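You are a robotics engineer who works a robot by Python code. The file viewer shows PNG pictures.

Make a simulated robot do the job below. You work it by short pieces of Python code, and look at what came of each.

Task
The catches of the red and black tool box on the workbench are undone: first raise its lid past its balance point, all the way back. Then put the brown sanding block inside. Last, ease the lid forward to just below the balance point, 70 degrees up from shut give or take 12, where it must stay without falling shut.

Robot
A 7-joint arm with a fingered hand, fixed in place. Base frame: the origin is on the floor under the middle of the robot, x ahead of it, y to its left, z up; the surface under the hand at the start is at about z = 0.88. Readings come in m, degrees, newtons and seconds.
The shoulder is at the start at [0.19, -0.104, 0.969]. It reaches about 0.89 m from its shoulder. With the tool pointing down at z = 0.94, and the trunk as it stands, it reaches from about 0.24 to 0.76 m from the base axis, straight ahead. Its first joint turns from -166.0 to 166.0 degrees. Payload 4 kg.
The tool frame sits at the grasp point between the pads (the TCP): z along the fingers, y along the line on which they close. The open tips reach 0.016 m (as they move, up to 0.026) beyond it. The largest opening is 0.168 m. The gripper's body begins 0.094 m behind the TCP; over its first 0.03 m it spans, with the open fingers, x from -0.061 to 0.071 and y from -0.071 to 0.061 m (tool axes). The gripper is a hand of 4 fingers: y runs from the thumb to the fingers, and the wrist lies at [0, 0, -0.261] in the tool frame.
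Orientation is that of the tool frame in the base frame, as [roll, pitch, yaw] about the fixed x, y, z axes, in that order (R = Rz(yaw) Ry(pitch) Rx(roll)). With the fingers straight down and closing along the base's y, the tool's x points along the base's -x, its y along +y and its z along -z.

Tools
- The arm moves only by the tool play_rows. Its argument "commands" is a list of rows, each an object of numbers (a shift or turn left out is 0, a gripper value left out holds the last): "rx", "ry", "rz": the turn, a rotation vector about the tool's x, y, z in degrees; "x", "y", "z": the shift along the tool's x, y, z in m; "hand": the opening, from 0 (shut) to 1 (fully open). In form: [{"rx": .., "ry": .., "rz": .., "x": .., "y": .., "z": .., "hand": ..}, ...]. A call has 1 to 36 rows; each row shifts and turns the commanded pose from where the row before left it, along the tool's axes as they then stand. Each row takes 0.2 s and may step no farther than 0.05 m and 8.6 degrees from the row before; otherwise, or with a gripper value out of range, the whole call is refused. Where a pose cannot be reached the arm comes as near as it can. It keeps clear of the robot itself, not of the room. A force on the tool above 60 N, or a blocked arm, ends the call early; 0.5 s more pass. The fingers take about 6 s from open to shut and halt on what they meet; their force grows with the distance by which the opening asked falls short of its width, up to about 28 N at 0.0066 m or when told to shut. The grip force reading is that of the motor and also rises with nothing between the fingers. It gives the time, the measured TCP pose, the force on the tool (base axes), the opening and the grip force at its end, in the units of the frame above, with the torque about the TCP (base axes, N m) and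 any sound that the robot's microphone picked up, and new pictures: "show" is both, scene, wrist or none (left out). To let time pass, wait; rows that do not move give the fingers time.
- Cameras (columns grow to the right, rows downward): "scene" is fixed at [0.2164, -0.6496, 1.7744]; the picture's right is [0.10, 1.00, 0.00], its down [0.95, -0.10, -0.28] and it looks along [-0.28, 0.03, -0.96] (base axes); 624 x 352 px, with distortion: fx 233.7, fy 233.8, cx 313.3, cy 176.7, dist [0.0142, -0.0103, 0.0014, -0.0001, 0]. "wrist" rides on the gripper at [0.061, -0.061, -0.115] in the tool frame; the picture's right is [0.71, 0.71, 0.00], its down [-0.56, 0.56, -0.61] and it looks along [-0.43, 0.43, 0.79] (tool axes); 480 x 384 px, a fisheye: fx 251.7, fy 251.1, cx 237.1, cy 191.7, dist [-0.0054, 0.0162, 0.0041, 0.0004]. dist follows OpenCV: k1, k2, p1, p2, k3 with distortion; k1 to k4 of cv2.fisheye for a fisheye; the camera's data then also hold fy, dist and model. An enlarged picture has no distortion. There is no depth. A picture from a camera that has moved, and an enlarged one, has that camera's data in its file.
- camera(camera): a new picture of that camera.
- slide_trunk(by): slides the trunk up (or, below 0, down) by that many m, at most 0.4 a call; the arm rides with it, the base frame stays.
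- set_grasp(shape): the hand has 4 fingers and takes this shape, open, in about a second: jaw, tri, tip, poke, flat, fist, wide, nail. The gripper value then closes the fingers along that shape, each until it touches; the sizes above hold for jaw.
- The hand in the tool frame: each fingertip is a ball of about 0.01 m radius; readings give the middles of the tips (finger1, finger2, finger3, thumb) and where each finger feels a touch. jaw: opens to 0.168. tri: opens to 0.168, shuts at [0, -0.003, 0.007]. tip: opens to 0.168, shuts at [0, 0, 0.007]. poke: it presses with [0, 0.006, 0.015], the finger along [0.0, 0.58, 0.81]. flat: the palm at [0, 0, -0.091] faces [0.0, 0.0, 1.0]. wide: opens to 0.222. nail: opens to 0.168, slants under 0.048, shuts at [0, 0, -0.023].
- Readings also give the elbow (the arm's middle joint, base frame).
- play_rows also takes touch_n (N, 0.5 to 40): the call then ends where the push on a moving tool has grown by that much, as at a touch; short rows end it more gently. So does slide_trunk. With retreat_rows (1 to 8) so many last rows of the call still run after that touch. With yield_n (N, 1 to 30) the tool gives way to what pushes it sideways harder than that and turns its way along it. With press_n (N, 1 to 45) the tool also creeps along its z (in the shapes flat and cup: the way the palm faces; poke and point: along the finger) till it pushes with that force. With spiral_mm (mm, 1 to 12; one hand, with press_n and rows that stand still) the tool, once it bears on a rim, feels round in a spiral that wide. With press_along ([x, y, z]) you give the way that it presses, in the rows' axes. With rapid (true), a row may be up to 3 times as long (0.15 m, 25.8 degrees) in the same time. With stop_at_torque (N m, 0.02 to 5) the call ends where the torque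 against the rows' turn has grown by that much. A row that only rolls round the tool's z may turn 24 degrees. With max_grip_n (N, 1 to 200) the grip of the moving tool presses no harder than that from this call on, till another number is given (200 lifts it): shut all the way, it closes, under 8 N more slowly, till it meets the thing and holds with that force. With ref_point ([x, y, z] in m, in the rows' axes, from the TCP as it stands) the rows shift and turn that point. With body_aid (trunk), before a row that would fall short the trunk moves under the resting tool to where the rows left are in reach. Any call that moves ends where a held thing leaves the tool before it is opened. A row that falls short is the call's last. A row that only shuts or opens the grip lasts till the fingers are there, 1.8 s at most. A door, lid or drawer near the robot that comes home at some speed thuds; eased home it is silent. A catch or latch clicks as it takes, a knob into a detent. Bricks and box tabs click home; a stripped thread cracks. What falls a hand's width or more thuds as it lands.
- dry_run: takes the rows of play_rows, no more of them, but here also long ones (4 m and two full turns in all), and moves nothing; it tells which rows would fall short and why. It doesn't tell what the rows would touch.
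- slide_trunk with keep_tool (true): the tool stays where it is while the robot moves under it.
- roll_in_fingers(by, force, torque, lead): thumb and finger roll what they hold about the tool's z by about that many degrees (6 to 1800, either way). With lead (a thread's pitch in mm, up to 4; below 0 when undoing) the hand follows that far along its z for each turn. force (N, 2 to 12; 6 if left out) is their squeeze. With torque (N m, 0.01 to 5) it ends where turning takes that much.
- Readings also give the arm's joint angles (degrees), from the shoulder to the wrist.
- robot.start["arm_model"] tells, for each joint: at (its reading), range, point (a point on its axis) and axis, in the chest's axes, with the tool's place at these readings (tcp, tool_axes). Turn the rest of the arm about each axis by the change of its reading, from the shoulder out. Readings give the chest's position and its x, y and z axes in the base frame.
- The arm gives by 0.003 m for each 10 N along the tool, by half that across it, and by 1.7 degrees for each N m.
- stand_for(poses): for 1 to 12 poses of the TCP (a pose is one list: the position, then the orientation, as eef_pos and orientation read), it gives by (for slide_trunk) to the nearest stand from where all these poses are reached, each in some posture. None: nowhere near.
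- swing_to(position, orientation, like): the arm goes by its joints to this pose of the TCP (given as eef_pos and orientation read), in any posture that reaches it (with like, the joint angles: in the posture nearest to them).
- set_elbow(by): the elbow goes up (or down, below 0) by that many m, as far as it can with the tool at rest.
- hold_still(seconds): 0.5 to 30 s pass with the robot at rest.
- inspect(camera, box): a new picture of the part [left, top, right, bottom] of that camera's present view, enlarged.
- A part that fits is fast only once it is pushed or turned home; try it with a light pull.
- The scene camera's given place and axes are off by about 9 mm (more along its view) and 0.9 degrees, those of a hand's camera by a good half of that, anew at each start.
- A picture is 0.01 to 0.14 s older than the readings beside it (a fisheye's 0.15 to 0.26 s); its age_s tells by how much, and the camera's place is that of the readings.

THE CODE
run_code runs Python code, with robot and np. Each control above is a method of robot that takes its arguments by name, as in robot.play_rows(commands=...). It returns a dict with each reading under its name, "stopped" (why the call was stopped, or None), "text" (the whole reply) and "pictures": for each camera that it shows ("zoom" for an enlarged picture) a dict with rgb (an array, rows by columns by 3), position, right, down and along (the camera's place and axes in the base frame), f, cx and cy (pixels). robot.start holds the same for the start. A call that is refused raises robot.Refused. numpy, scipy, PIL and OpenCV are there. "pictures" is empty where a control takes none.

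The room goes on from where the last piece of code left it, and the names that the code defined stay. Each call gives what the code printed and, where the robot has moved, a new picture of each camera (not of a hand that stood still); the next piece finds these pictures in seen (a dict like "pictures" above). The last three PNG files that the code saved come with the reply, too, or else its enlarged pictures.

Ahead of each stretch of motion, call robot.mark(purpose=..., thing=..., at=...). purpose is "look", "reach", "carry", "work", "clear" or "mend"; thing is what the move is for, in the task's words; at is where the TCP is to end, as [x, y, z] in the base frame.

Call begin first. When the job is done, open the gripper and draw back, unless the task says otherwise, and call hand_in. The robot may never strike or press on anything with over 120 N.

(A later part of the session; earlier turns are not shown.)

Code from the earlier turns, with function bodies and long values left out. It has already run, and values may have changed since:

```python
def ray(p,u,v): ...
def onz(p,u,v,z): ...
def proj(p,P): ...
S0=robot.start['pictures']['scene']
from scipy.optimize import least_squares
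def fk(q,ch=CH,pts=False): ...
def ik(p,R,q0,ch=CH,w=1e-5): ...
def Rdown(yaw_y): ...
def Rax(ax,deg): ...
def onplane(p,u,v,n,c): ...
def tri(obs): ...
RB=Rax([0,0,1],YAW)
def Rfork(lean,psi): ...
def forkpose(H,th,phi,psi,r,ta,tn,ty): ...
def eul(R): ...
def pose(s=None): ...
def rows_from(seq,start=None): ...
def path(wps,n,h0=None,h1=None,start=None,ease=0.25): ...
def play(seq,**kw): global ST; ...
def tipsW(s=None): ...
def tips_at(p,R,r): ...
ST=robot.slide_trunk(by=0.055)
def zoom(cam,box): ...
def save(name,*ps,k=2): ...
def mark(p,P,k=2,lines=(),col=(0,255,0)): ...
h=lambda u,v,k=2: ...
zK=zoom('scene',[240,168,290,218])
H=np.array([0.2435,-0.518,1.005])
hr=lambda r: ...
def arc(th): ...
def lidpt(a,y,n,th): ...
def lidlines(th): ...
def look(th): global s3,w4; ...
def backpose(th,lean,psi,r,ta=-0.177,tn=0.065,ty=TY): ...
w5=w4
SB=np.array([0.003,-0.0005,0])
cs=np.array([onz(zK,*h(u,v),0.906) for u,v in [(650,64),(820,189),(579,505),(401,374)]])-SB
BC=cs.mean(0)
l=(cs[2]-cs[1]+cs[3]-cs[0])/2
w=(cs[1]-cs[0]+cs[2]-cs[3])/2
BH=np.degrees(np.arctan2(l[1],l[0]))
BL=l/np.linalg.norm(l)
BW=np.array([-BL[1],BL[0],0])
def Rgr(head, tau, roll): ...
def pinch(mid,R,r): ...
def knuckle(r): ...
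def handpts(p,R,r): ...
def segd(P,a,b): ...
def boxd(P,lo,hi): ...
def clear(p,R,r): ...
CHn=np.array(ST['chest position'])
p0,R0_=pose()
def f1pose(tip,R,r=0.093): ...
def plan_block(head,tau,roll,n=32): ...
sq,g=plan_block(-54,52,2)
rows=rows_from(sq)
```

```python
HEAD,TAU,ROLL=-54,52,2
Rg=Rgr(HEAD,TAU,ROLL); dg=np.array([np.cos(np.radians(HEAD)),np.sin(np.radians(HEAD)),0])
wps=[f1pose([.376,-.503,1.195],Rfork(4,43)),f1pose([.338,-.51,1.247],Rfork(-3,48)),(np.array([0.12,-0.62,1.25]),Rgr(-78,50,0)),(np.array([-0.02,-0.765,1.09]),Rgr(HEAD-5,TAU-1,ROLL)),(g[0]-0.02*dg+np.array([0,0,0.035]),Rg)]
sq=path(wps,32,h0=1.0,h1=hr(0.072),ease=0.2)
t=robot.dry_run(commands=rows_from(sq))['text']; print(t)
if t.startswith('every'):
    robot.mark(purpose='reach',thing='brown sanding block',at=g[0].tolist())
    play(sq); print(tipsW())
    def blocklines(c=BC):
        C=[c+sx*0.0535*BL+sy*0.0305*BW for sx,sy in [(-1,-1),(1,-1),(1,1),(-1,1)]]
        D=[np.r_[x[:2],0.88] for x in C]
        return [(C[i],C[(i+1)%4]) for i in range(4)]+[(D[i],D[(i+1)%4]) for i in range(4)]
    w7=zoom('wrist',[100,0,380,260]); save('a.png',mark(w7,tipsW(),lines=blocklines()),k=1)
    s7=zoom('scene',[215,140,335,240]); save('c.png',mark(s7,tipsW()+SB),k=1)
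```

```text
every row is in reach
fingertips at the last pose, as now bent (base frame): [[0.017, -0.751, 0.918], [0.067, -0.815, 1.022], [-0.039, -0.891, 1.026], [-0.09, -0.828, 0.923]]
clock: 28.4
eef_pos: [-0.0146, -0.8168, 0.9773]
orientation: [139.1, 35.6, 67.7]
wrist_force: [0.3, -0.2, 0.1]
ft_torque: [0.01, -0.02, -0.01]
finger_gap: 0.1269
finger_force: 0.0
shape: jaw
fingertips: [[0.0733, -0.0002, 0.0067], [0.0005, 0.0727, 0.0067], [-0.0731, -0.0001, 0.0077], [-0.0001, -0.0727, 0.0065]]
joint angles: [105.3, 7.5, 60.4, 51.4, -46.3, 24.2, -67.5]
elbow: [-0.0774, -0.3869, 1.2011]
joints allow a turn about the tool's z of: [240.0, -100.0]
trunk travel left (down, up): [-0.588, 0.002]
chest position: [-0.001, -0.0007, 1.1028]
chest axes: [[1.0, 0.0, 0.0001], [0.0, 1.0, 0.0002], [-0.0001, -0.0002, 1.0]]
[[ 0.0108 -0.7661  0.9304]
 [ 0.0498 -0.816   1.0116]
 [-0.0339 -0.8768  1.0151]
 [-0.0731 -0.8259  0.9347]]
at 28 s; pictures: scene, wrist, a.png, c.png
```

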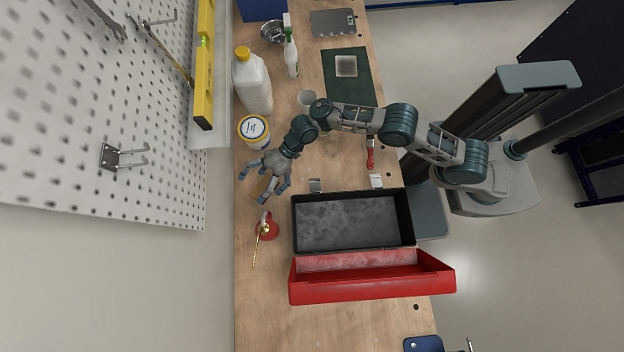

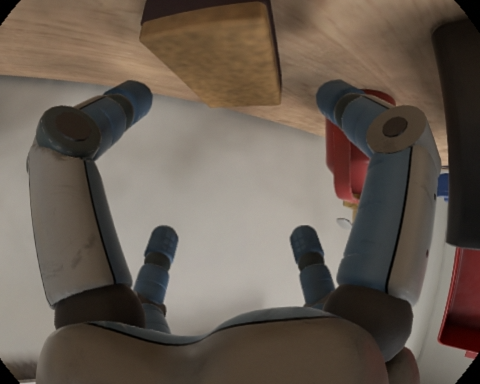

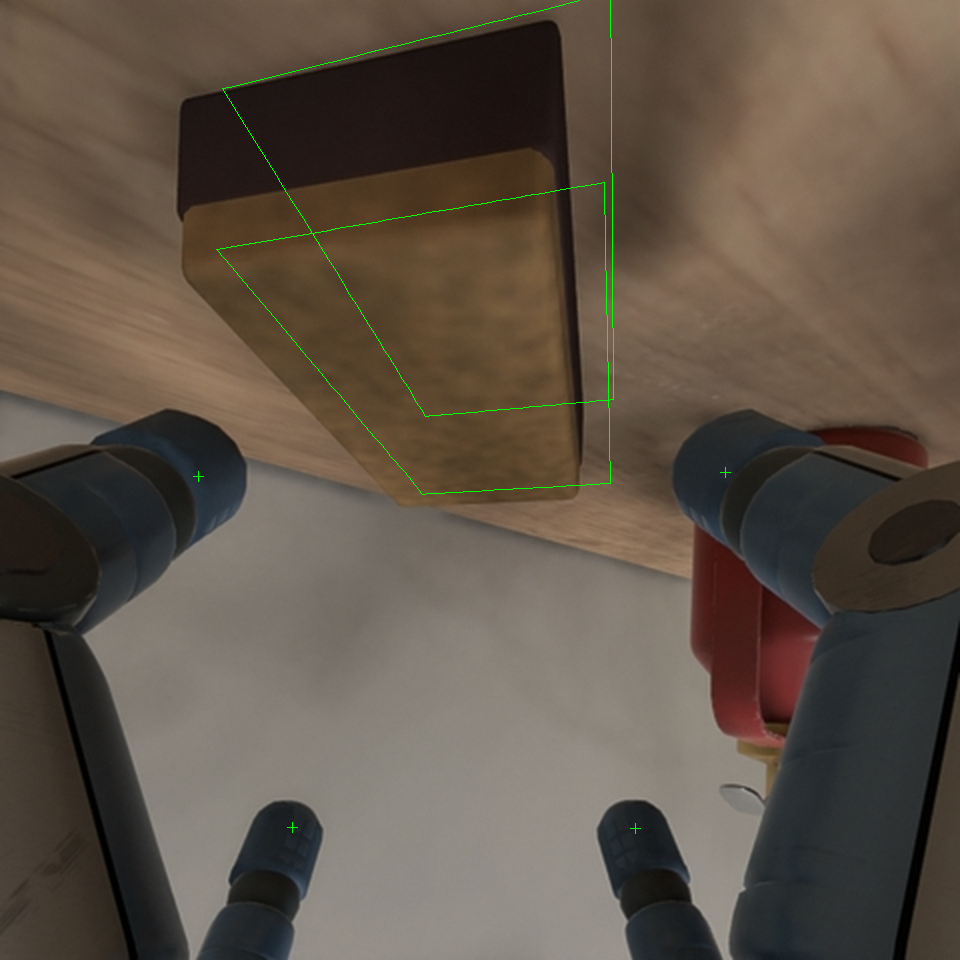

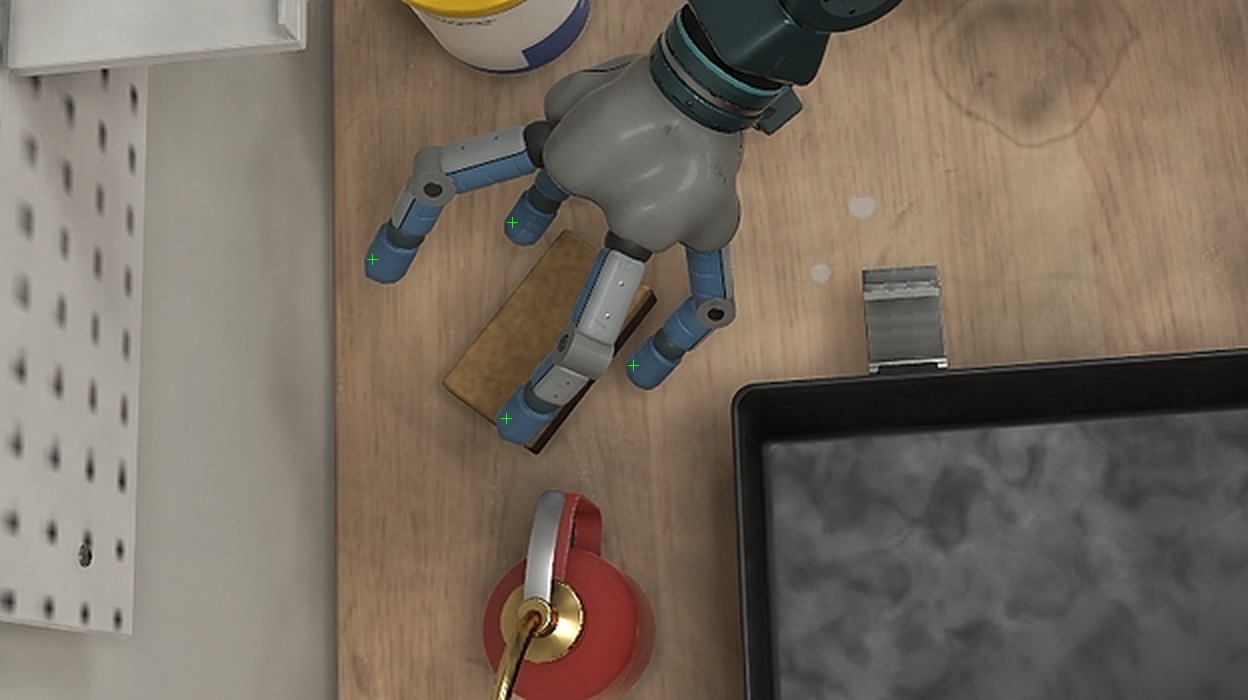

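```python
obs=[((-1,-1,0),(180,98)),((-1,1,0),(558,17)),((-1,-1,1),(184,279)),((1,-1,1),(402,508)),((1,1,1),(579,499))]
def fitblock(cam,obs,x0):
    def f(x):
        l=np.array([np.cos(np.radians(x[3])),np.sin(np.radians(x[3])),0]); w=np.array([-l[1],l[0],0]); r=[]
        for (a,b,c),uv in obs:
            s=0.0015*c
            r+=list(proj(cam,x[:3]+a*(.0535-s)*l+b*(.0305-s)*w+[0,0,c*x[4]])[0]-np.array(h(*uv)))
        return r
    s=least_squares(f,x0,x_scale=[.01,.01,.01,5,.01]); return s.x,np.round(s.fun,1)
xb,res=fitblock(w7,obs,[BC[0],BC[1],.88,BH,.028]); print(xb,res)
print([onz(w7,*h(*uv),0.88+0.028*c[2]) for c,uv in obs])
T=tipsW()
for i,uv in enumerate([(646,372),(518,424),(384,263),(522,228)]): print(onz(s7,*h(*uv),T[i,2])-SB-T[i])
print('trigger',tri([(w7,*h(724,793)),(w5,*h(211,493))]))
```

```text
[ -0.0215  -0.819    0.8826 -41.6149   0.0282] [-1.1  1.4  1.  -1.2  1.   1.2 -1.3 -1.3 -0.9 -1. ]
[array([-0.0812, -0.8084,  0.88  ]), array([-0.0398, -0.7627,  0.88  ]), array([-0.0794, -0.8102,  0.908 ]), array([ 0.0039, -0.8841,  0.908 ]), array([ 0.0437, -0.8381,  0.908 ])]
[0.0043 0.0065 0.    ]
[0.0034 0.0057 0.    ]
[0.0026 0.0057 0.    ]
[0.0037 0.0052 0.    ]
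trigger (array([ 0.077 , -0.8032,  0.9992]), array([0.0018, 0.0018]))
at 28 s; pictures: none, as the robot has not moved
```

```python
BC2=np.array([-0.0207,-0.8195,0.899])
g=pinch(BC2,Rg,0.070)
robot.mark(purpose='reach',thing='brown sanding block',at=pinch(BC2,Rg,0.059)[0].tolist())
sq=path([g[:2]],7,h1=hr(0.070),ease=0.35)+[pinch(BC2,Rg,r) for r in (0.0675,0.065,0.0625,0.060)]
e=pinch(BC2,Rg,0.059)
sq+=[(e[0],Rg,hr(0.0575)),(e[0],Rg,hr(0.055))]+[(e[0],Rg,None)]*3
print(robot.dry_run(commands=rows_from(sq))['text'])
play(sq,max_grip_n=14); print(tipsW())
w8=zoom('wrist',[80,0,400,300]); save('a.png',mark(w8,tipsW()),k=1)
s8=zoom('scene',[225,150,315,225]); save('c.png',s8)
```

```text
every row is in reach
fingertips at the last pose, as now bent (base frame): [[0.017, -0.784, 0.889], [0.057, -0.834, 0.97], [-0.026, -0.895, 0.974], [-0.066, -0.846, 0.892]]
clock: 32.5
eef_pos: [-0.0076, -0.8357, 0.9364]
orientation: [139.1, 35.5, 68.8]
wrist_force: [0.0, -0.4, 0.6]
mean force: [-0.26, 0.02, -0.17]
ft_torque: [0.01, -0.03, 0.03]
finger_gap: 0.0915
finger_force: 1.4
shape: jaw
fingertips: [[0.055, 0.0002, 0.0067], [0.0002, 0.0522, 0.0058], [-0.0526, 0.0003, 0.0062], [0.0004, -0.0573, 0.007]]
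touch: [[0.0489, -0.0057, 0.0082], -, -, [0.0056, -0.0518, 0.0057]]
joint angles: [106.6, 4.5, 73.7, 34.1, -47.1, 26.8, -64.1]
elbow: [-0.0818, -0.4052, 1.1434]
joints allow a turn about the tool's z of: [230.0, -110.0]
trunk travel left (down, up): [-0.588, 0.002]
chest position: [-0.001, -0.0007, 1.1028]
chest axes: [[1.0, 0.0, 0.0001], [0.0, 1.0, 0.0002], [-0.0001, -0.0002, 1.0]]
[[ 0.0118 -0.7983  0.9004]
 [ 0.039  -0.8351  0.9605]
 [-0.02   -0.8796  0.9633]
 [-0.0526 -0.8446  0.9013]]
at 33 s; pictures: scene, wrist, a.png, c.png
```

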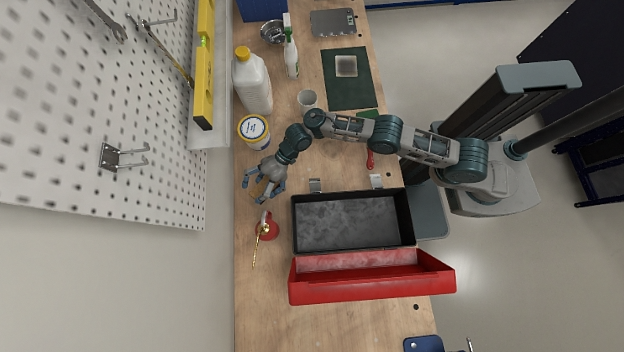

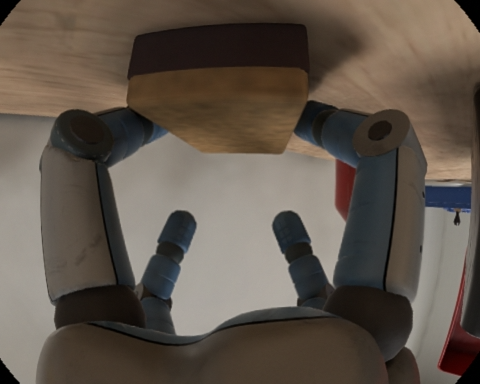

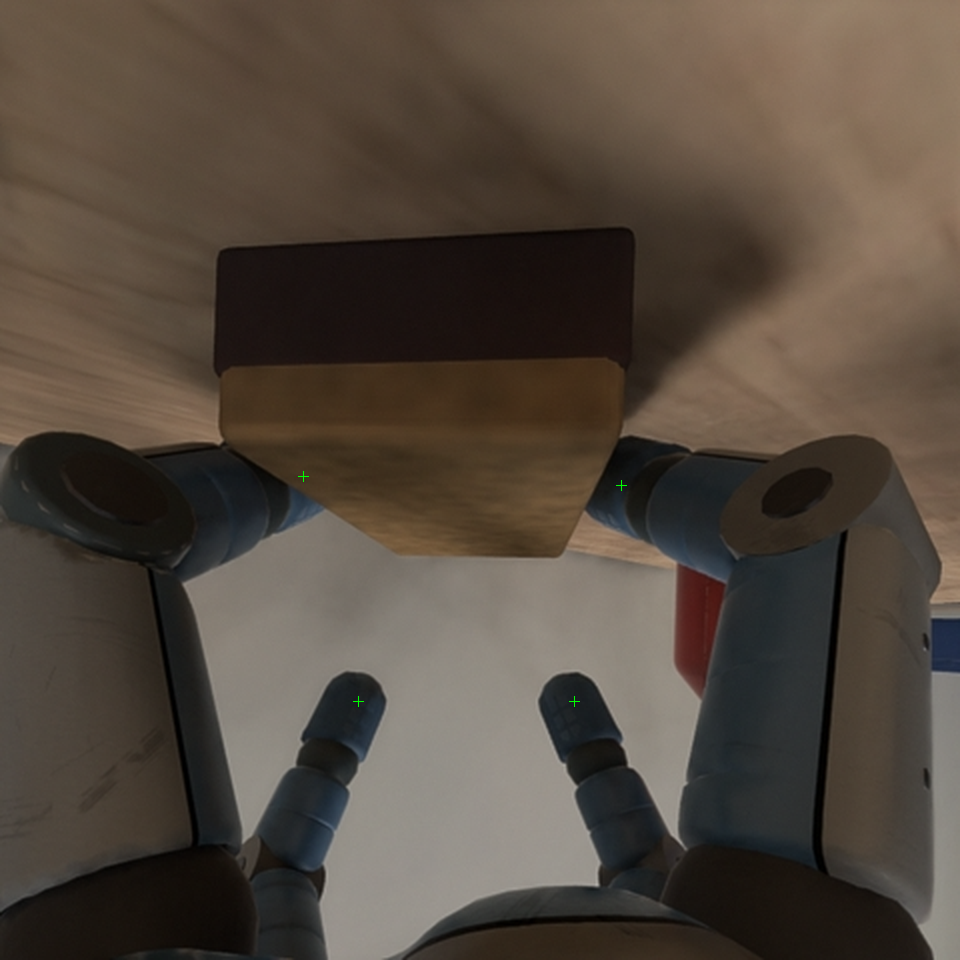

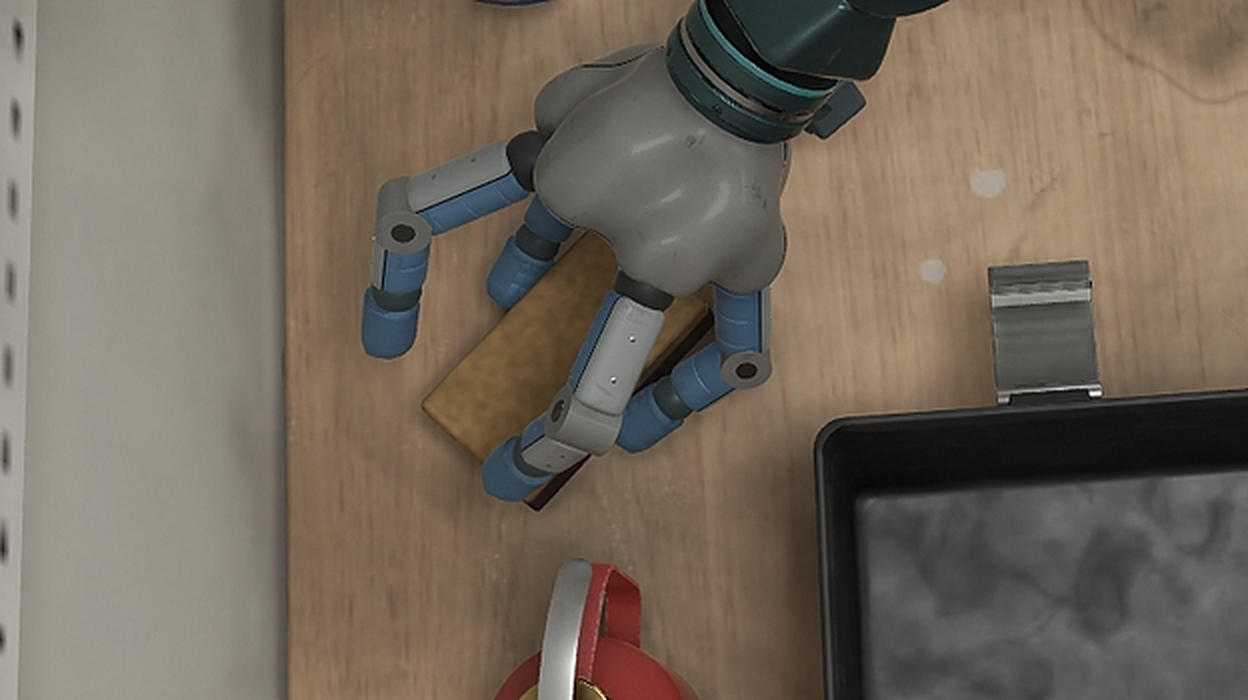

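```python
ST=robot.play_rows(commands=[dict(hand=hr(0.052)),dict(hand=hr(0.0495)),{},{}]); print(ST['text']); print(tipsW())
w8=zoom('wrist',[80,0,400,300]); save('a.png',mark(w8,tipsW()),k=1)
```

```text
clock: 34.0
eef_pos: [-0.0077, -0.8357, 0.936]
orientation: [139.1, 35.5, 68.8]
wrist_force: [-0.4, -1.2, -0.1]
mean force: [0.05, 0.02, -0.12]
ft_torque: [-0.03, -0.01, -0.02]
finger_gap: 0.0831
finger_force: 12.5
shape: jaw
fingertips: [[0.0534, 0.0, 0.0071], [0.0001, 0.0426, 0.0058], [-0.042, 0.0002, 0.0059], [0.0005, -0.0553, 0.0067]]
touch: [[0.0482, -0.0051, 0.0082], -, -, [0.0048, -0.0507, 0.0065]]
joint angles: [106.6, 4.5, 73.8, 34.1, -47.1, 26.8, -64.1]
elbow: [-0.0818, -0.4052, 1.1434]
joints allow a turn about the tool's z of: [230.0, -110.0]
trunk travel left (down, up): [-0.588, 0.002]
chest position: [-0.001, -0.0008, 1.1028]
chest axes: [[1.0, 0.0, 0.0001], [0.0, 1.0, 0.0002], [-0.0001, -0.0002, 1.0]]
[[ 0.0112 -0.7998  0.9006]
 [ 0.0308 -0.8359  0.9551]
 [-0.0172 -0.8714  0.9569]
 [-0.0511 -0.8441  0.9021]]
at 34 s; pictures: scene, wrist, a.png
```

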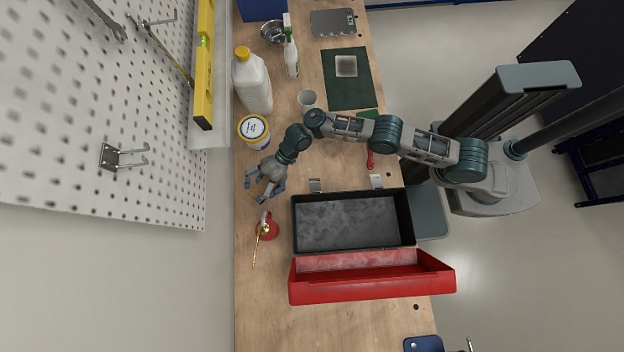

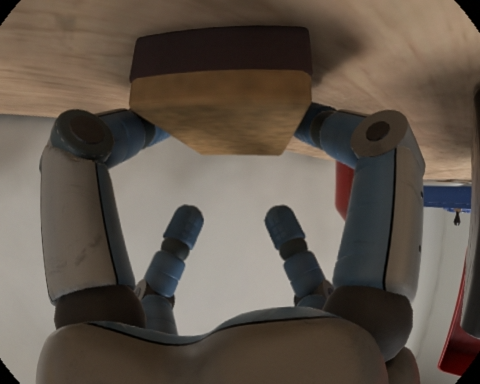

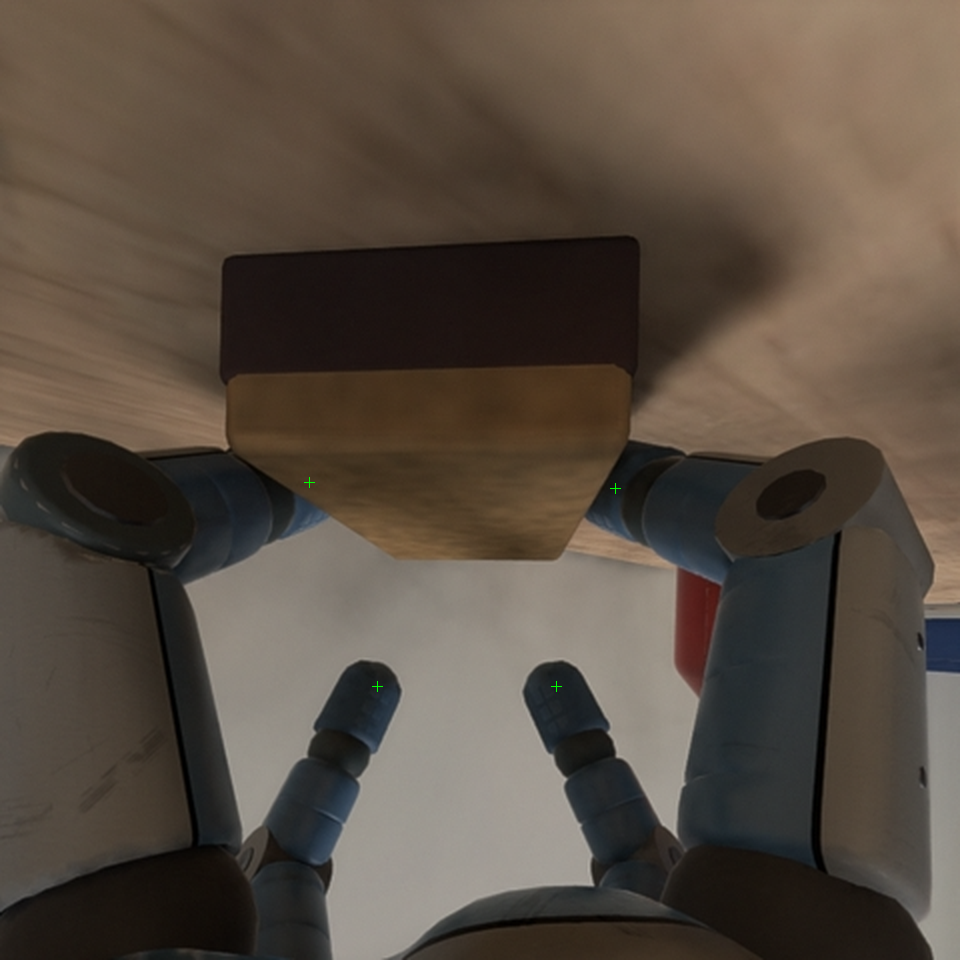

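```python
p,R=pose(); T=tipsW(); M0=(T[0]+T[3])/2; MT=R.T@(M0-p); RG=R
def held(m,dyaw):
    Q=Rax([0,0,1],dyaw)@RG; return np.array(m)-Q@MT,Q
def wallsd(P):
    L=(P-H)@RB
    return np.min([boxd(L,[-.198,-.2,-.125],[-.191,.2,0]),boxd(L,[-.010,-.2,-.125],[0,.2,0]),boxd(L,[-.198,-.2,-.125],[0,-.19,0]),boxd(L,[-.198,.19,-.125],[0,.2,0])],0)
bl=np.array([np.cos(np.radians(-53)),np.sin(np.radians(-53)),0]); bw=np.array([-bl[1],bl[0],0])
BP=np.array([M0+a*.056*bl+b*.031*bw+[0,0,c] for a in np.linspace(-1,1,9) for b in np.linspace(-1,1,5) for c in (-.02,.009)]); BPT=(BP-p)@R
wc=[held([-.015,-.775,1.045],-6),held([.06,-.68,1.085],-22),held([.131,-.607,1.055],-36),held([.141,-.595,.985],-38),held([.141,-.595,.925],-38)]
st1=held([-.023,-.815,.94],0)
sq1=path([st1],5,ease=0.4)
sq2=path(wc,28,start=st1)
for p_,R_,_ in sq2[::2]:
    P,rad=handpts(p_,R_,0.055); c=clear(p_,R_,0.055)
    print(p_,'hand-walls',(wallsd(P)-rad).min().round(3),'block-walls',wallsd(p_+BPT@R_.T).min().round(3),c['oil'],c['lid'],c['latch'])
t=robot.dry_run(commands=rows_from(sq1+sq2+[(*held([.141,-.595,.90],-38),None)]))['text']; print(t)
if t.startswith('every'):
    robot.mark(purpose='carry',thing='brown sanding block',at=held([.141,-.595,.905],-38)[0].tolist())
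    play(sq1); print(tipsW())
    w8=zoom('wrist',[80,0,400,300]); save('a.png',mark(w8,tipsW()),k=1)
```

```text
[-0.0109 -0.8275  0.9798] hand-walls 0.047 block-walls 0.08 0.039 0.212 0.079
[-0.0116 -0.8223  0.9998] hand-walls 0.045 block-walls 0.077 0.042 0.213 0.076
[-0.0116 -0.8129  1.0315] hand-walls 0.041 block-walls 0.07 0.057 0.216 0.079
[-0.0076 -0.7972  1.0684] hand-walls 0.046 block-walls 0.057 0.065 0.215 0.093
[ 0.0045 -0.775   1.0953] hand-walls 0.051 block-walls 0.048 0.077 0.204 0.106
[ 0.0246 -0.747   1.1108] hand-walls 0.059 block-walls 0.051 0.093 0.185 0.109
[ 0.0503 -0.7155  1.118 ] hand-walls 0.068 block-walls 0.058 0.111 0.159 0.108
[ 0.0792 -0.683   1.12  ] hand-walls 0.071 block-walls 0.06 0.123 0.13 0.104
[ 0.1072 -0.6528  1.1152] hand-walls 0.067 block-walls 0.056 0.136 0.1 0.097
[ 0.129  -0.6296  1.0971] hand-walls 0.059 block-walls 0.052 0.143 0.069 0.086
[ 0.1397 -0.6171  1.0605] hand-walls 0.043 block-walls 0.05 0.139 0.047 0.061
[ 0.1422 -0.6132  1.0156] hand-walls 0.026 block-walls 0.054 0.13 0.034 0.043
[ 0.1424 -0.613   0.9834] hand-walls 0.025 block-walls 0.054 0.12 0.042 0.042
[ 0.1422 -0.6133  0.9644] hand-walls 0.026 block-walls 0.054 0.117 0.038 0.044
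every row is in reach
fingertips at the last pose, as now bent (base frame): [[0.18, -0.596, 0.899], [0.173, -0.636, 0.952], [0.113, -0.635, 0.954], [0.103, -0.593, 0.9]]
clock: 35.5
eef_pos: [-0.0102, -0.8284, 0.9732]
orientation: [139.1, 35.5, 68.8]
wrist_force: [-0.5, -0.2, -0.1]
ft_torque: [-0.02, -0.02, -0.01]
finger_gap: 0.08
finger_force: 3.2
shape: jaw
fingertips: [[0.0534, 0.0, 0.0071], [-0.0003, 0.0361, 0.0033], [-0.0353, 0.0004, 0.0045], [-0.0009, -0.0541, 0.0061]]
touch: [[0.0482, -0.0045, 0.007], -, -, [0.0046, -0.0501, 0.0064]]
joint angles: [106.4, 5.7, 67.7, 37.8, -48.8, 28.6, -62.3]
elbow: [-0.0827, -0.3964, 1.1739]
joints allow a turn about the tool's z of: [230.0, -120.0]
trunk travel left (down, up): [-0.588, 0.002]
chest position: [0.0001, -0.0006, 1.1038]
chest axes: [[1.0, 0.0, 0.0], [0.0, 1.0, 0.0002], [0.0, -0.0002, 1.0]]
[[ 0.0087 -0.7925  0.9378]
 [ 0.0216 -0.8278  0.9906]
 [-0.0182 -0.8581  0.9911]
 [-0.0533 -0.8374  0.9411]]
at 36 s; pictures: scene, wrist, a.png
```

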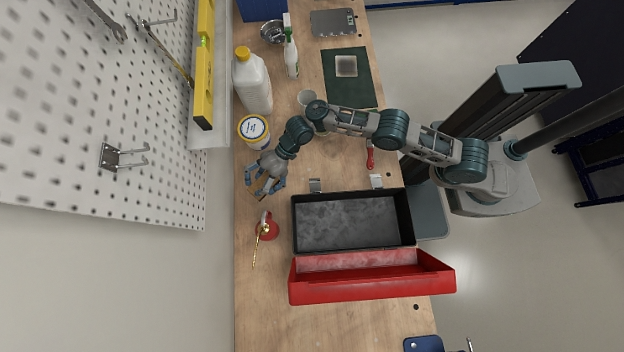

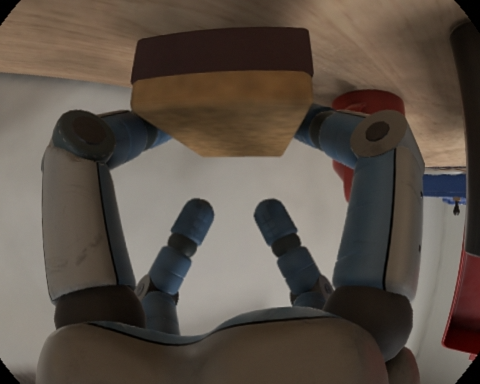

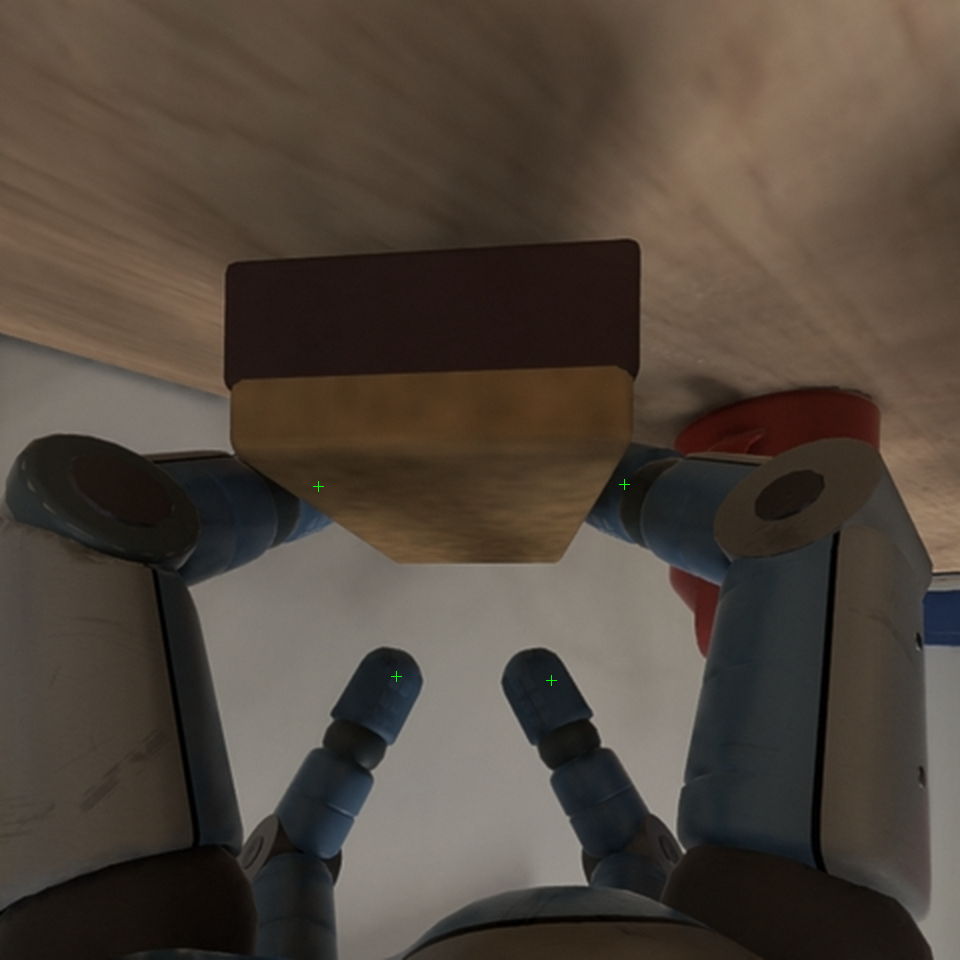

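```python
sq2=path(wc,28)
play(sq2); print(tipsW())
w8=zoom('wrist',[80,0,400,300]); save('a.png',mark(w8,tipsW()),k=1)
s8=zoom('scene',[275,175,425,270]); save('c.png',s8)
```

```text
clock: 41.6
eef_pos: [0.1419, -0.6133, 0.9597]
orientation: [138.8, 35.6, 30.7]
wrist_force: [-0.2, 0.6, -0.2]
ft_torque: [0.0, 0.01, -0.03]
finger_gap: 0.0837
finger_force: 7.7
shape: jaw
fingertips: [[0.0534, 0.0, 0.0071], [0.0002, 0.0429, 0.0059], [-0.0438, -0.0001, 0.0056], [0.0001, -0.0549, 0.0074]]
touch: [[0.0478, -0.0046, 0.0074], -, -, [0.0047, -0.0497, 0.0058]]
joint angles: [65.9, 15.6, 11.8, 139.6, 9.8, -22.9, -36.6]
elbow: [0.1428, -0.2422, 1.3555]
joints allow a turn about the tool's z of: [220.0, -150.0]
trunk travel left (down, up): [-0.588, 0.002]
chest position: [0.0002, -0.0006, 1.1042]
chest axes: [[1.0, 0.0, 0.0], [0.0, 1.0, 0.0003], [0.0, -0.0003, 1.0]]
[[ 0.1789 -0.5967  0.9243]
 [ 0.1724 -0.6372  0.979 ]
 [ 0.111  -0.6359  0.9817]
 [ 0.1025 -0.5943  0.9257]]
at 42 s; pictures: scene, wrist, a.png, c.png
```

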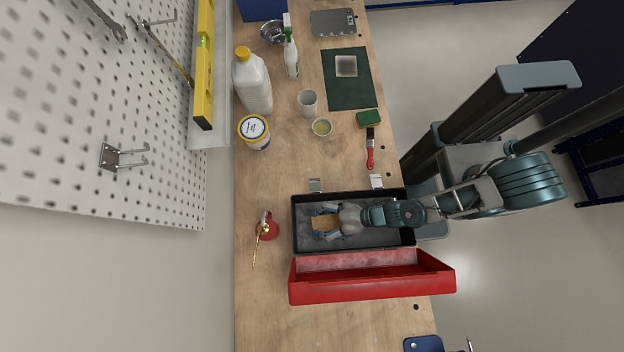

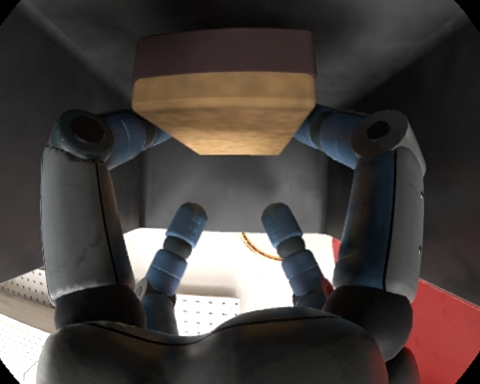

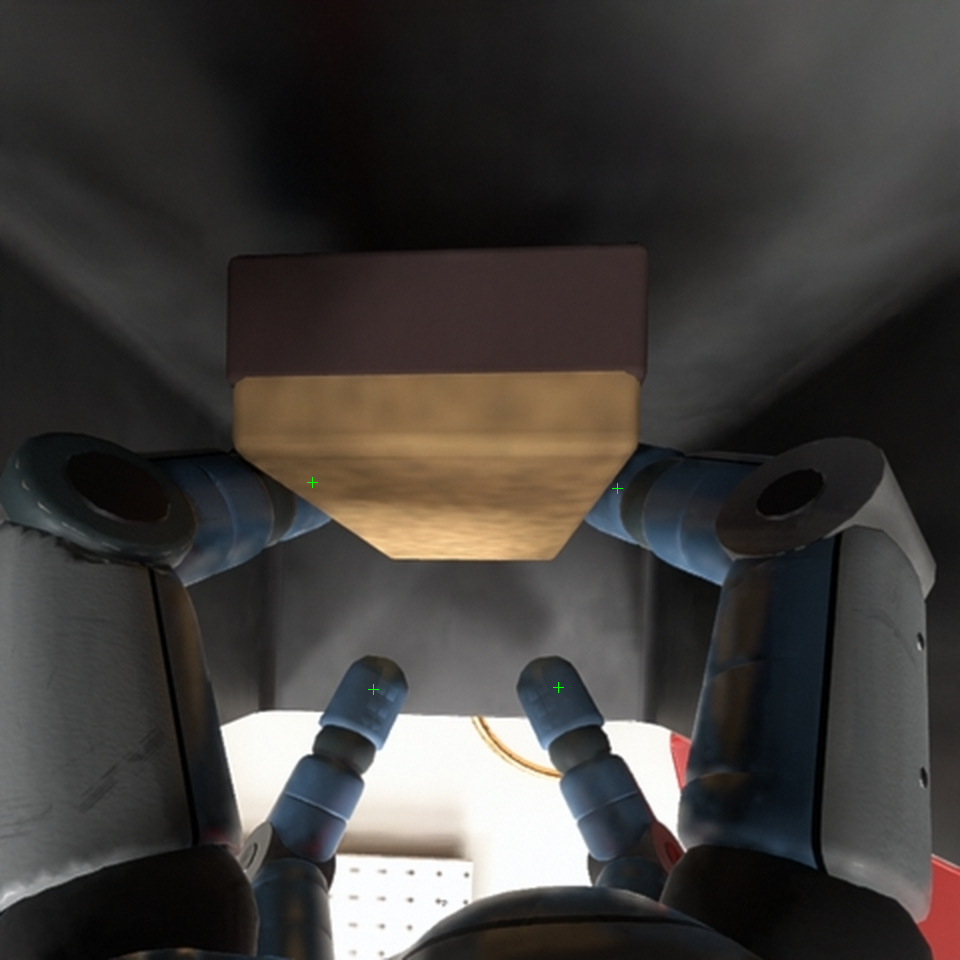

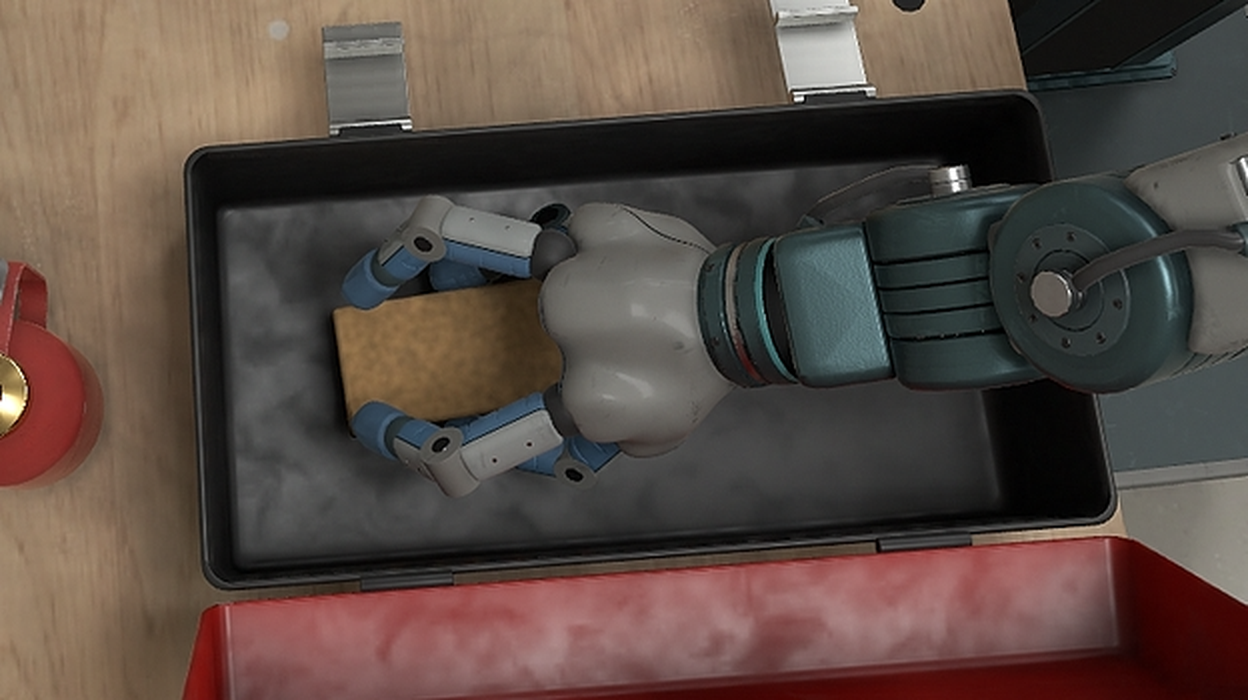

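```python
p,R=pose()
d=np.cumsum([.003,.003,.003,.002,.002,.002,.0015,.0015,.0015,.0015,.0015,.0015,.0015])
play([(p-np.array([0,0,x]),R,None) for x in d],touch_n=2.0); print(tipsW())
w8=zoom('wrist',[80,0,400,300]); save('a.png',mark(w8,tipsW()),k=1)
```

```text
clock: 44.7
eef_pos: [0.1409, -0.6124, 0.9382]
orientation: [138.8, 35.6, 30.7]
wrist_force: [0.1, 0.4, 2.9]
ft_torque: [0.02, -0.05, -0.01]
finger_gap: 0.084
finger_force: 3.4
shape: jaw
fingertips: [[0.0534, 0.0, 0.0071], [-0.0006, 0.0428, 0.0055], [-0.0438, -0.0001, 0.0056], [0.0001, -0.0549, 0.0074]]
touch: [[0.0486, -0.0046, 0.0068], -, -, [0.0054, -0.0505, 0.0069]]
joint angles: [65.8, 15.9, 16.6, 139.8, 10.1, -27.7, -35.7]
elbow: [0.1438, -0.259, 1.3459]
joints allow a turn about the tool's z of: [220.0, -160.0]
trunk travel left (down, up): [-0.588, 0.002]
chest position: [0.0002, -0.0003, 1.1042]
chest axes: [[1.0, 0.0, 0.0], [0.0, 1.0, 0.0], [0.0, 0.0, 1.0]]
stopped in row 13: the force on the tool changed by as much as was asked; the commanded pose now lies on the row's line, as far along as the tool got
[[ 0.1779 -0.5958  0.9028]
 [ 0.1708 -0.6363  0.9581]
 [ 0.11   -0.635   0.9602]
 [ 0.1015 -0.5934  0.9042]]
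at 45 s; pictures: scene, wrist, a.png
```

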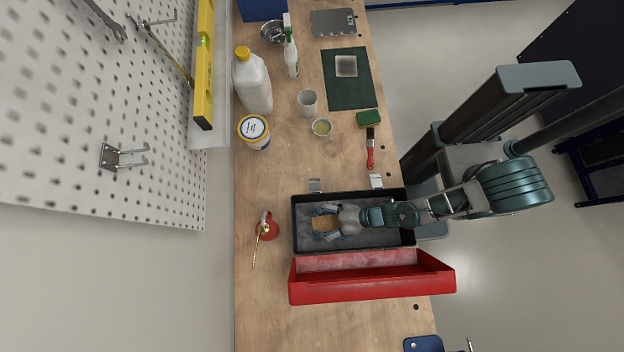

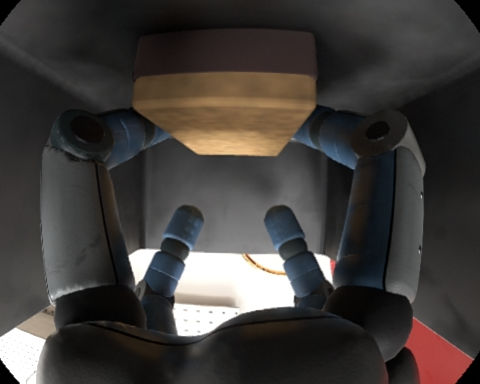

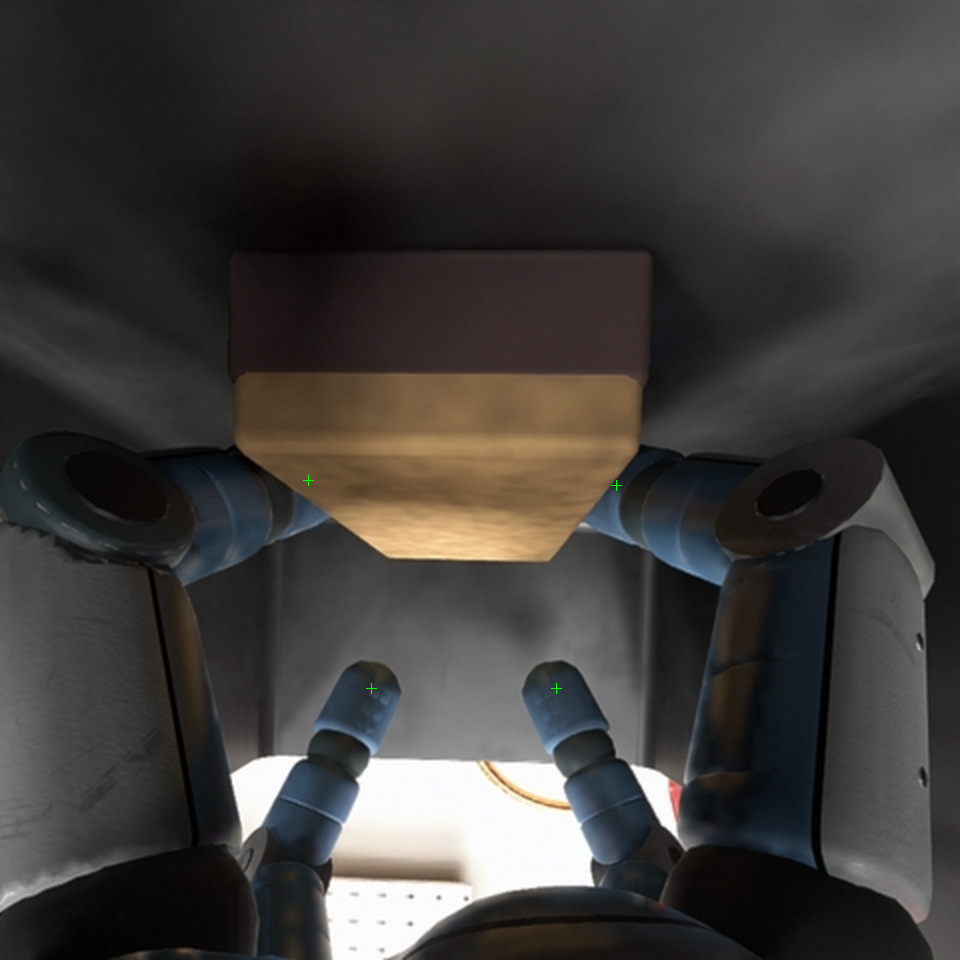

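```python
p,R=pose()
robot.mark(purpose='clear',thing='brown sanding block',at=(p+[0,0,0.16]).tolist())
up=lambda z:p+np.array([0,0,z])
play([(up(0),R,hr(.056)),(up(0),R,hr(.060)),(up(0),R,hr(.063)),(up(0.001),R,hr(.066)),(up(0.002),R,None),(up(0.004),R,None)],max_grip_n=200); print(tipsW())
p,R=pose()
end=backpose(105,7,39,.070,ta=-.177,tn=.073)
wl=[(p+np.array([0,0.003,0.13]),R),(np.array([0.175,-0.575,1.225]),Rfork(-1,50)),f1pose([.305,-.51,1.245],Rfork(-1,48),.07),backpose(105,3,44,.070,ta=-.225,tn=.073)[:2],end[:2]]
sq3=path(wl,30,h1=hr(.070),ease=0.3)
for p_,R_,_ in sq3:
    P,rad=handpts(p_,R_,0.07); c=clear(p_,R_,0.07)
    print(p_,'walls',(wallsd(P)-rad).min().round(3),'lid',c['lid'])
fw=[backpose(t,7-(105-t)*0.7,39-(105-t)*0.08,.066,ta=-.177,tn=.065) for t in np.linspace(100,68,5)]
print(robot.dry_run(commands=rows_from(sq3+fw))['text'])
```

```text
clock: 47.6
eef_pos: [0.1413, -0.6129, 0.9415]
orientation: [138.8, 35.7, 30.8]
wrist_force: [0.6, -0.3, 0.8]
ft_torque: [0.01, -0.04, 0.03]
finger_gap: 0.1145
finger_force: 0.1
shape: jaw
fingertips: [[0.0663, -0.0004, 0.0068], [-0.0005, 0.0661, 0.0074], [-0.0661, -0.0004, 0.0073], [-0.0005, -0.0666, 0.0072]]
joint angles: [65.8, 15.8, 15.7, 139.7, 10.0, -26.8, -35.9]
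elbow: [0.1419, -0.2553, 1.3445]
joints allow a turn about the tool's z of: [220.0, -160.0]
trunk travel left (down, up): [-0.588, 0.002]
chest position: [0.0002, -0.0005, 1.1042]
chest axes: [[1.0, 0.0, 0.0], [0.0, 1.0, 0.0002], [0.0, -0.0002, 1.0]]
[[ 0.187  -0.5905  0.8984]
 [ 0.1879 -0.6487  0.9726]
 [ 0.0946 -0.646   0.9754]
 [ 0.093  -0.5889  0.9018]]
[ 0.1412 -0.6129  0.9462] walls 0.023 lid 0.031
[ 0.1411 -0.613   0.9535] walls 0.025 lid 0.033
[ 0.1409 -0.613   0.9634] walls 0.025 lid 0.035
[ 0.1407 -0.6131  0.9757] walls 0.024 lid 0.036
[ 0.1405 -0.613   0.9907] walls 0.024 lid 0.04
[ 0.1404 -0.6128  1.0081] walls 0.024 lid 0.034
[ 0.1404 -0.6123  1.0281] walls 0.026 lid 0.035
[ 0.1407 -0.6114  1.0506] walls 0.029 lid 0.039
[ 0.1414 -0.6097  1.0733] walls 0.037 lid 0.043
[ 0.1426 -0.6074  1.096 ] walls 0.05 lid 0.048
[ 0.1445 -0.6043  1.1184] walls 0.068 lid 0.051
[ 0.1475 -0.6003  1.1406] walls 0.087 lid 0.054
[ 0.1517 -0.5955  1.1625] walls 0.107 lid 0.056
[ 0.1576 -0.5896  1.184 ] walls 0.127 lid 0.055
[ 0.1653 -0.5828  1.205 ] walls 0.148 lid 0.053
[ 0.1752 -0.5748  1.2254] walls 0.168 lid 0.049
[ 0.1875 -0.5659  1.2449] walls 0.188 lid 0.043
[ 0.2022 -0.5567  1.2622] walls 0.206 lid 0.033
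[ 0.2195 -0.5479  1.2758] walls 0.221 lid 0.027
[ 0.2395 -0.5404  1.2839] walls 0.229 lid 0.027
[ 0.2622 -0.5349  1.2852] walls 0.228 lid 0.031
[ 0.286  -0.5318  1.2792] walls 0.222 lid 0.031
[ 0.3069 -0.5306  1.2677] walls 0.213 lid 0.024
[ 0.3202 -0.5306  1.2543] walls 0.202 lid 0.017
[ 0.3256 -0.5312  1.2409] walls 0.191 lid 0.009
[ 0.3253 -0.5319  1.2287] walls 0.18 lid 0.007
[ 0.3225 -0.5326  1.2182] walls 0.171 lid 0.008
[ 0.3193 -0.5332  1.2098] walls 0.164 lid 0.01
[ 0.3166 -0.5337  1.2035] walls 0.158 lid 0.008
[ 0.3147 -0.534   1.1994] walls 0.154 lid 0.007
every row is in reach
fingertips at the last pose, as now bent (base frame): [[0.239, -0.499, 1.194], [0.219, -0.574, 1.246], [0.131, -0.572, 1.216], [0.15, -0.496, 1.163]]
at 48 s; pictures: scene, wrist
```

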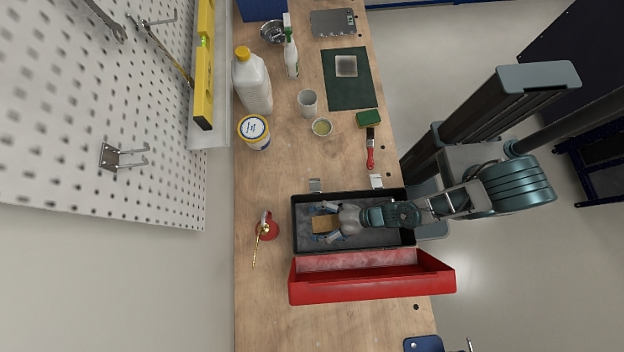

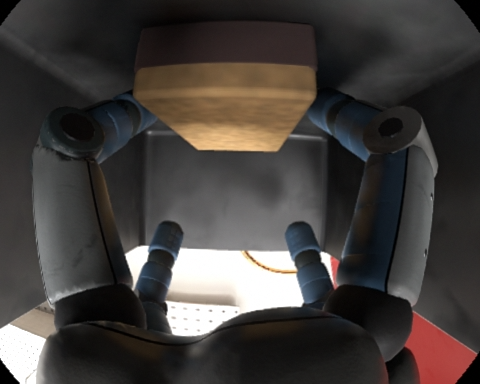

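```python
end=backpose(105,7,39,.075,ta=-.177,tn=.074)
wl=[(p+np.array([0,0.003,0.13]),R),(np.array([0.175,-0.575,1.228]),Rfork(-1,50)),f1pose([.305,-.51,1.246],Rfork(-1,48),.075),backpose(105,3,44,.075,ta=-.225,tn=.076)[:2],end[:2]]
sq3=path(wl,30,h0=hr(.066),h1=hr(.075),ease=0.3)
print([float(clear(p_,R_,0.009+0.084*hh)['lid']) for p_,R_,hh in sq3])
t=robot.dry_run(commands=rows_from(sq3+fw))['text']; print(t)
if t.startswith('every'):
    robot.mark(purpose='reach',thing='lid of the red and black tool box',at=end[0].tolist())
    play(sq3); print(tipsW()); look(105)
```

```text
[0.032, 0.034, 0.036, 0.038, 0.04, 0.034, 0.035, 0.04, 0.044, 0.048, 0.052, 0.054, 0.055, 0.055, 0.053, 0.048, 0.042, 0.033, 0.027, 0.028, 0.032, 0.032, 0.025, 0.019, 0.013, 0.012, 0.012, 0.01, 0.008, 0.006]
every row is in reach
fingertips at the last pose, as now bent (base frame): [[0.239, -0.499, 1.195], [0.219, -0.574, 1.246], [0.131, -0.571, 1.216], [0.15, -0.496, 1.164]]
clock: 53.8
eef_pos: [0.3136, -0.5377, 1.2038]
orientation: [155.3, 31.8, 38.5]
wrist_force: [0.4, -0.3, 0.6]
ft_torque: [0.01, 0.01, 0.0]
finger_gap: 0.1333
finger_force: 0.2
shape: jaw
fingertips: [[0.0735, 0.0007, 0.006], [-0.0005, 0.0752, 0.0076], [-0.0747, 0.0003, 0.0065], [0.0005, -0.0751, 0.0072]]
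joint angles: [32.1, 21.5, 4.2, 84.4, 48.2, 51.5, -57.8]
elbow: [0.2319, -0.1325, 1.3604]
joints allow a turn about the tool's z of: [230.0, -110.0]
trunk travel left (down, up): [-0.588, 0.002]
chest position: [-0.0, -0.0004, 1.1042]
chest axes: [[1.0, 0.0, 0.0002], [0.0, 1.0, 0.0001], [-0.0002, -0.0001, 1.0]]
[[ 0.3623 -0.503   1.1607]
 [ 0.3679 -0.5859  1.2249]
 [ 0.2634 -0.5815  1.2383]
 [ 0.2577 -0.4988  1.1713]]
at 54 s; pictures: scene, wrist, a.png, c.png
```

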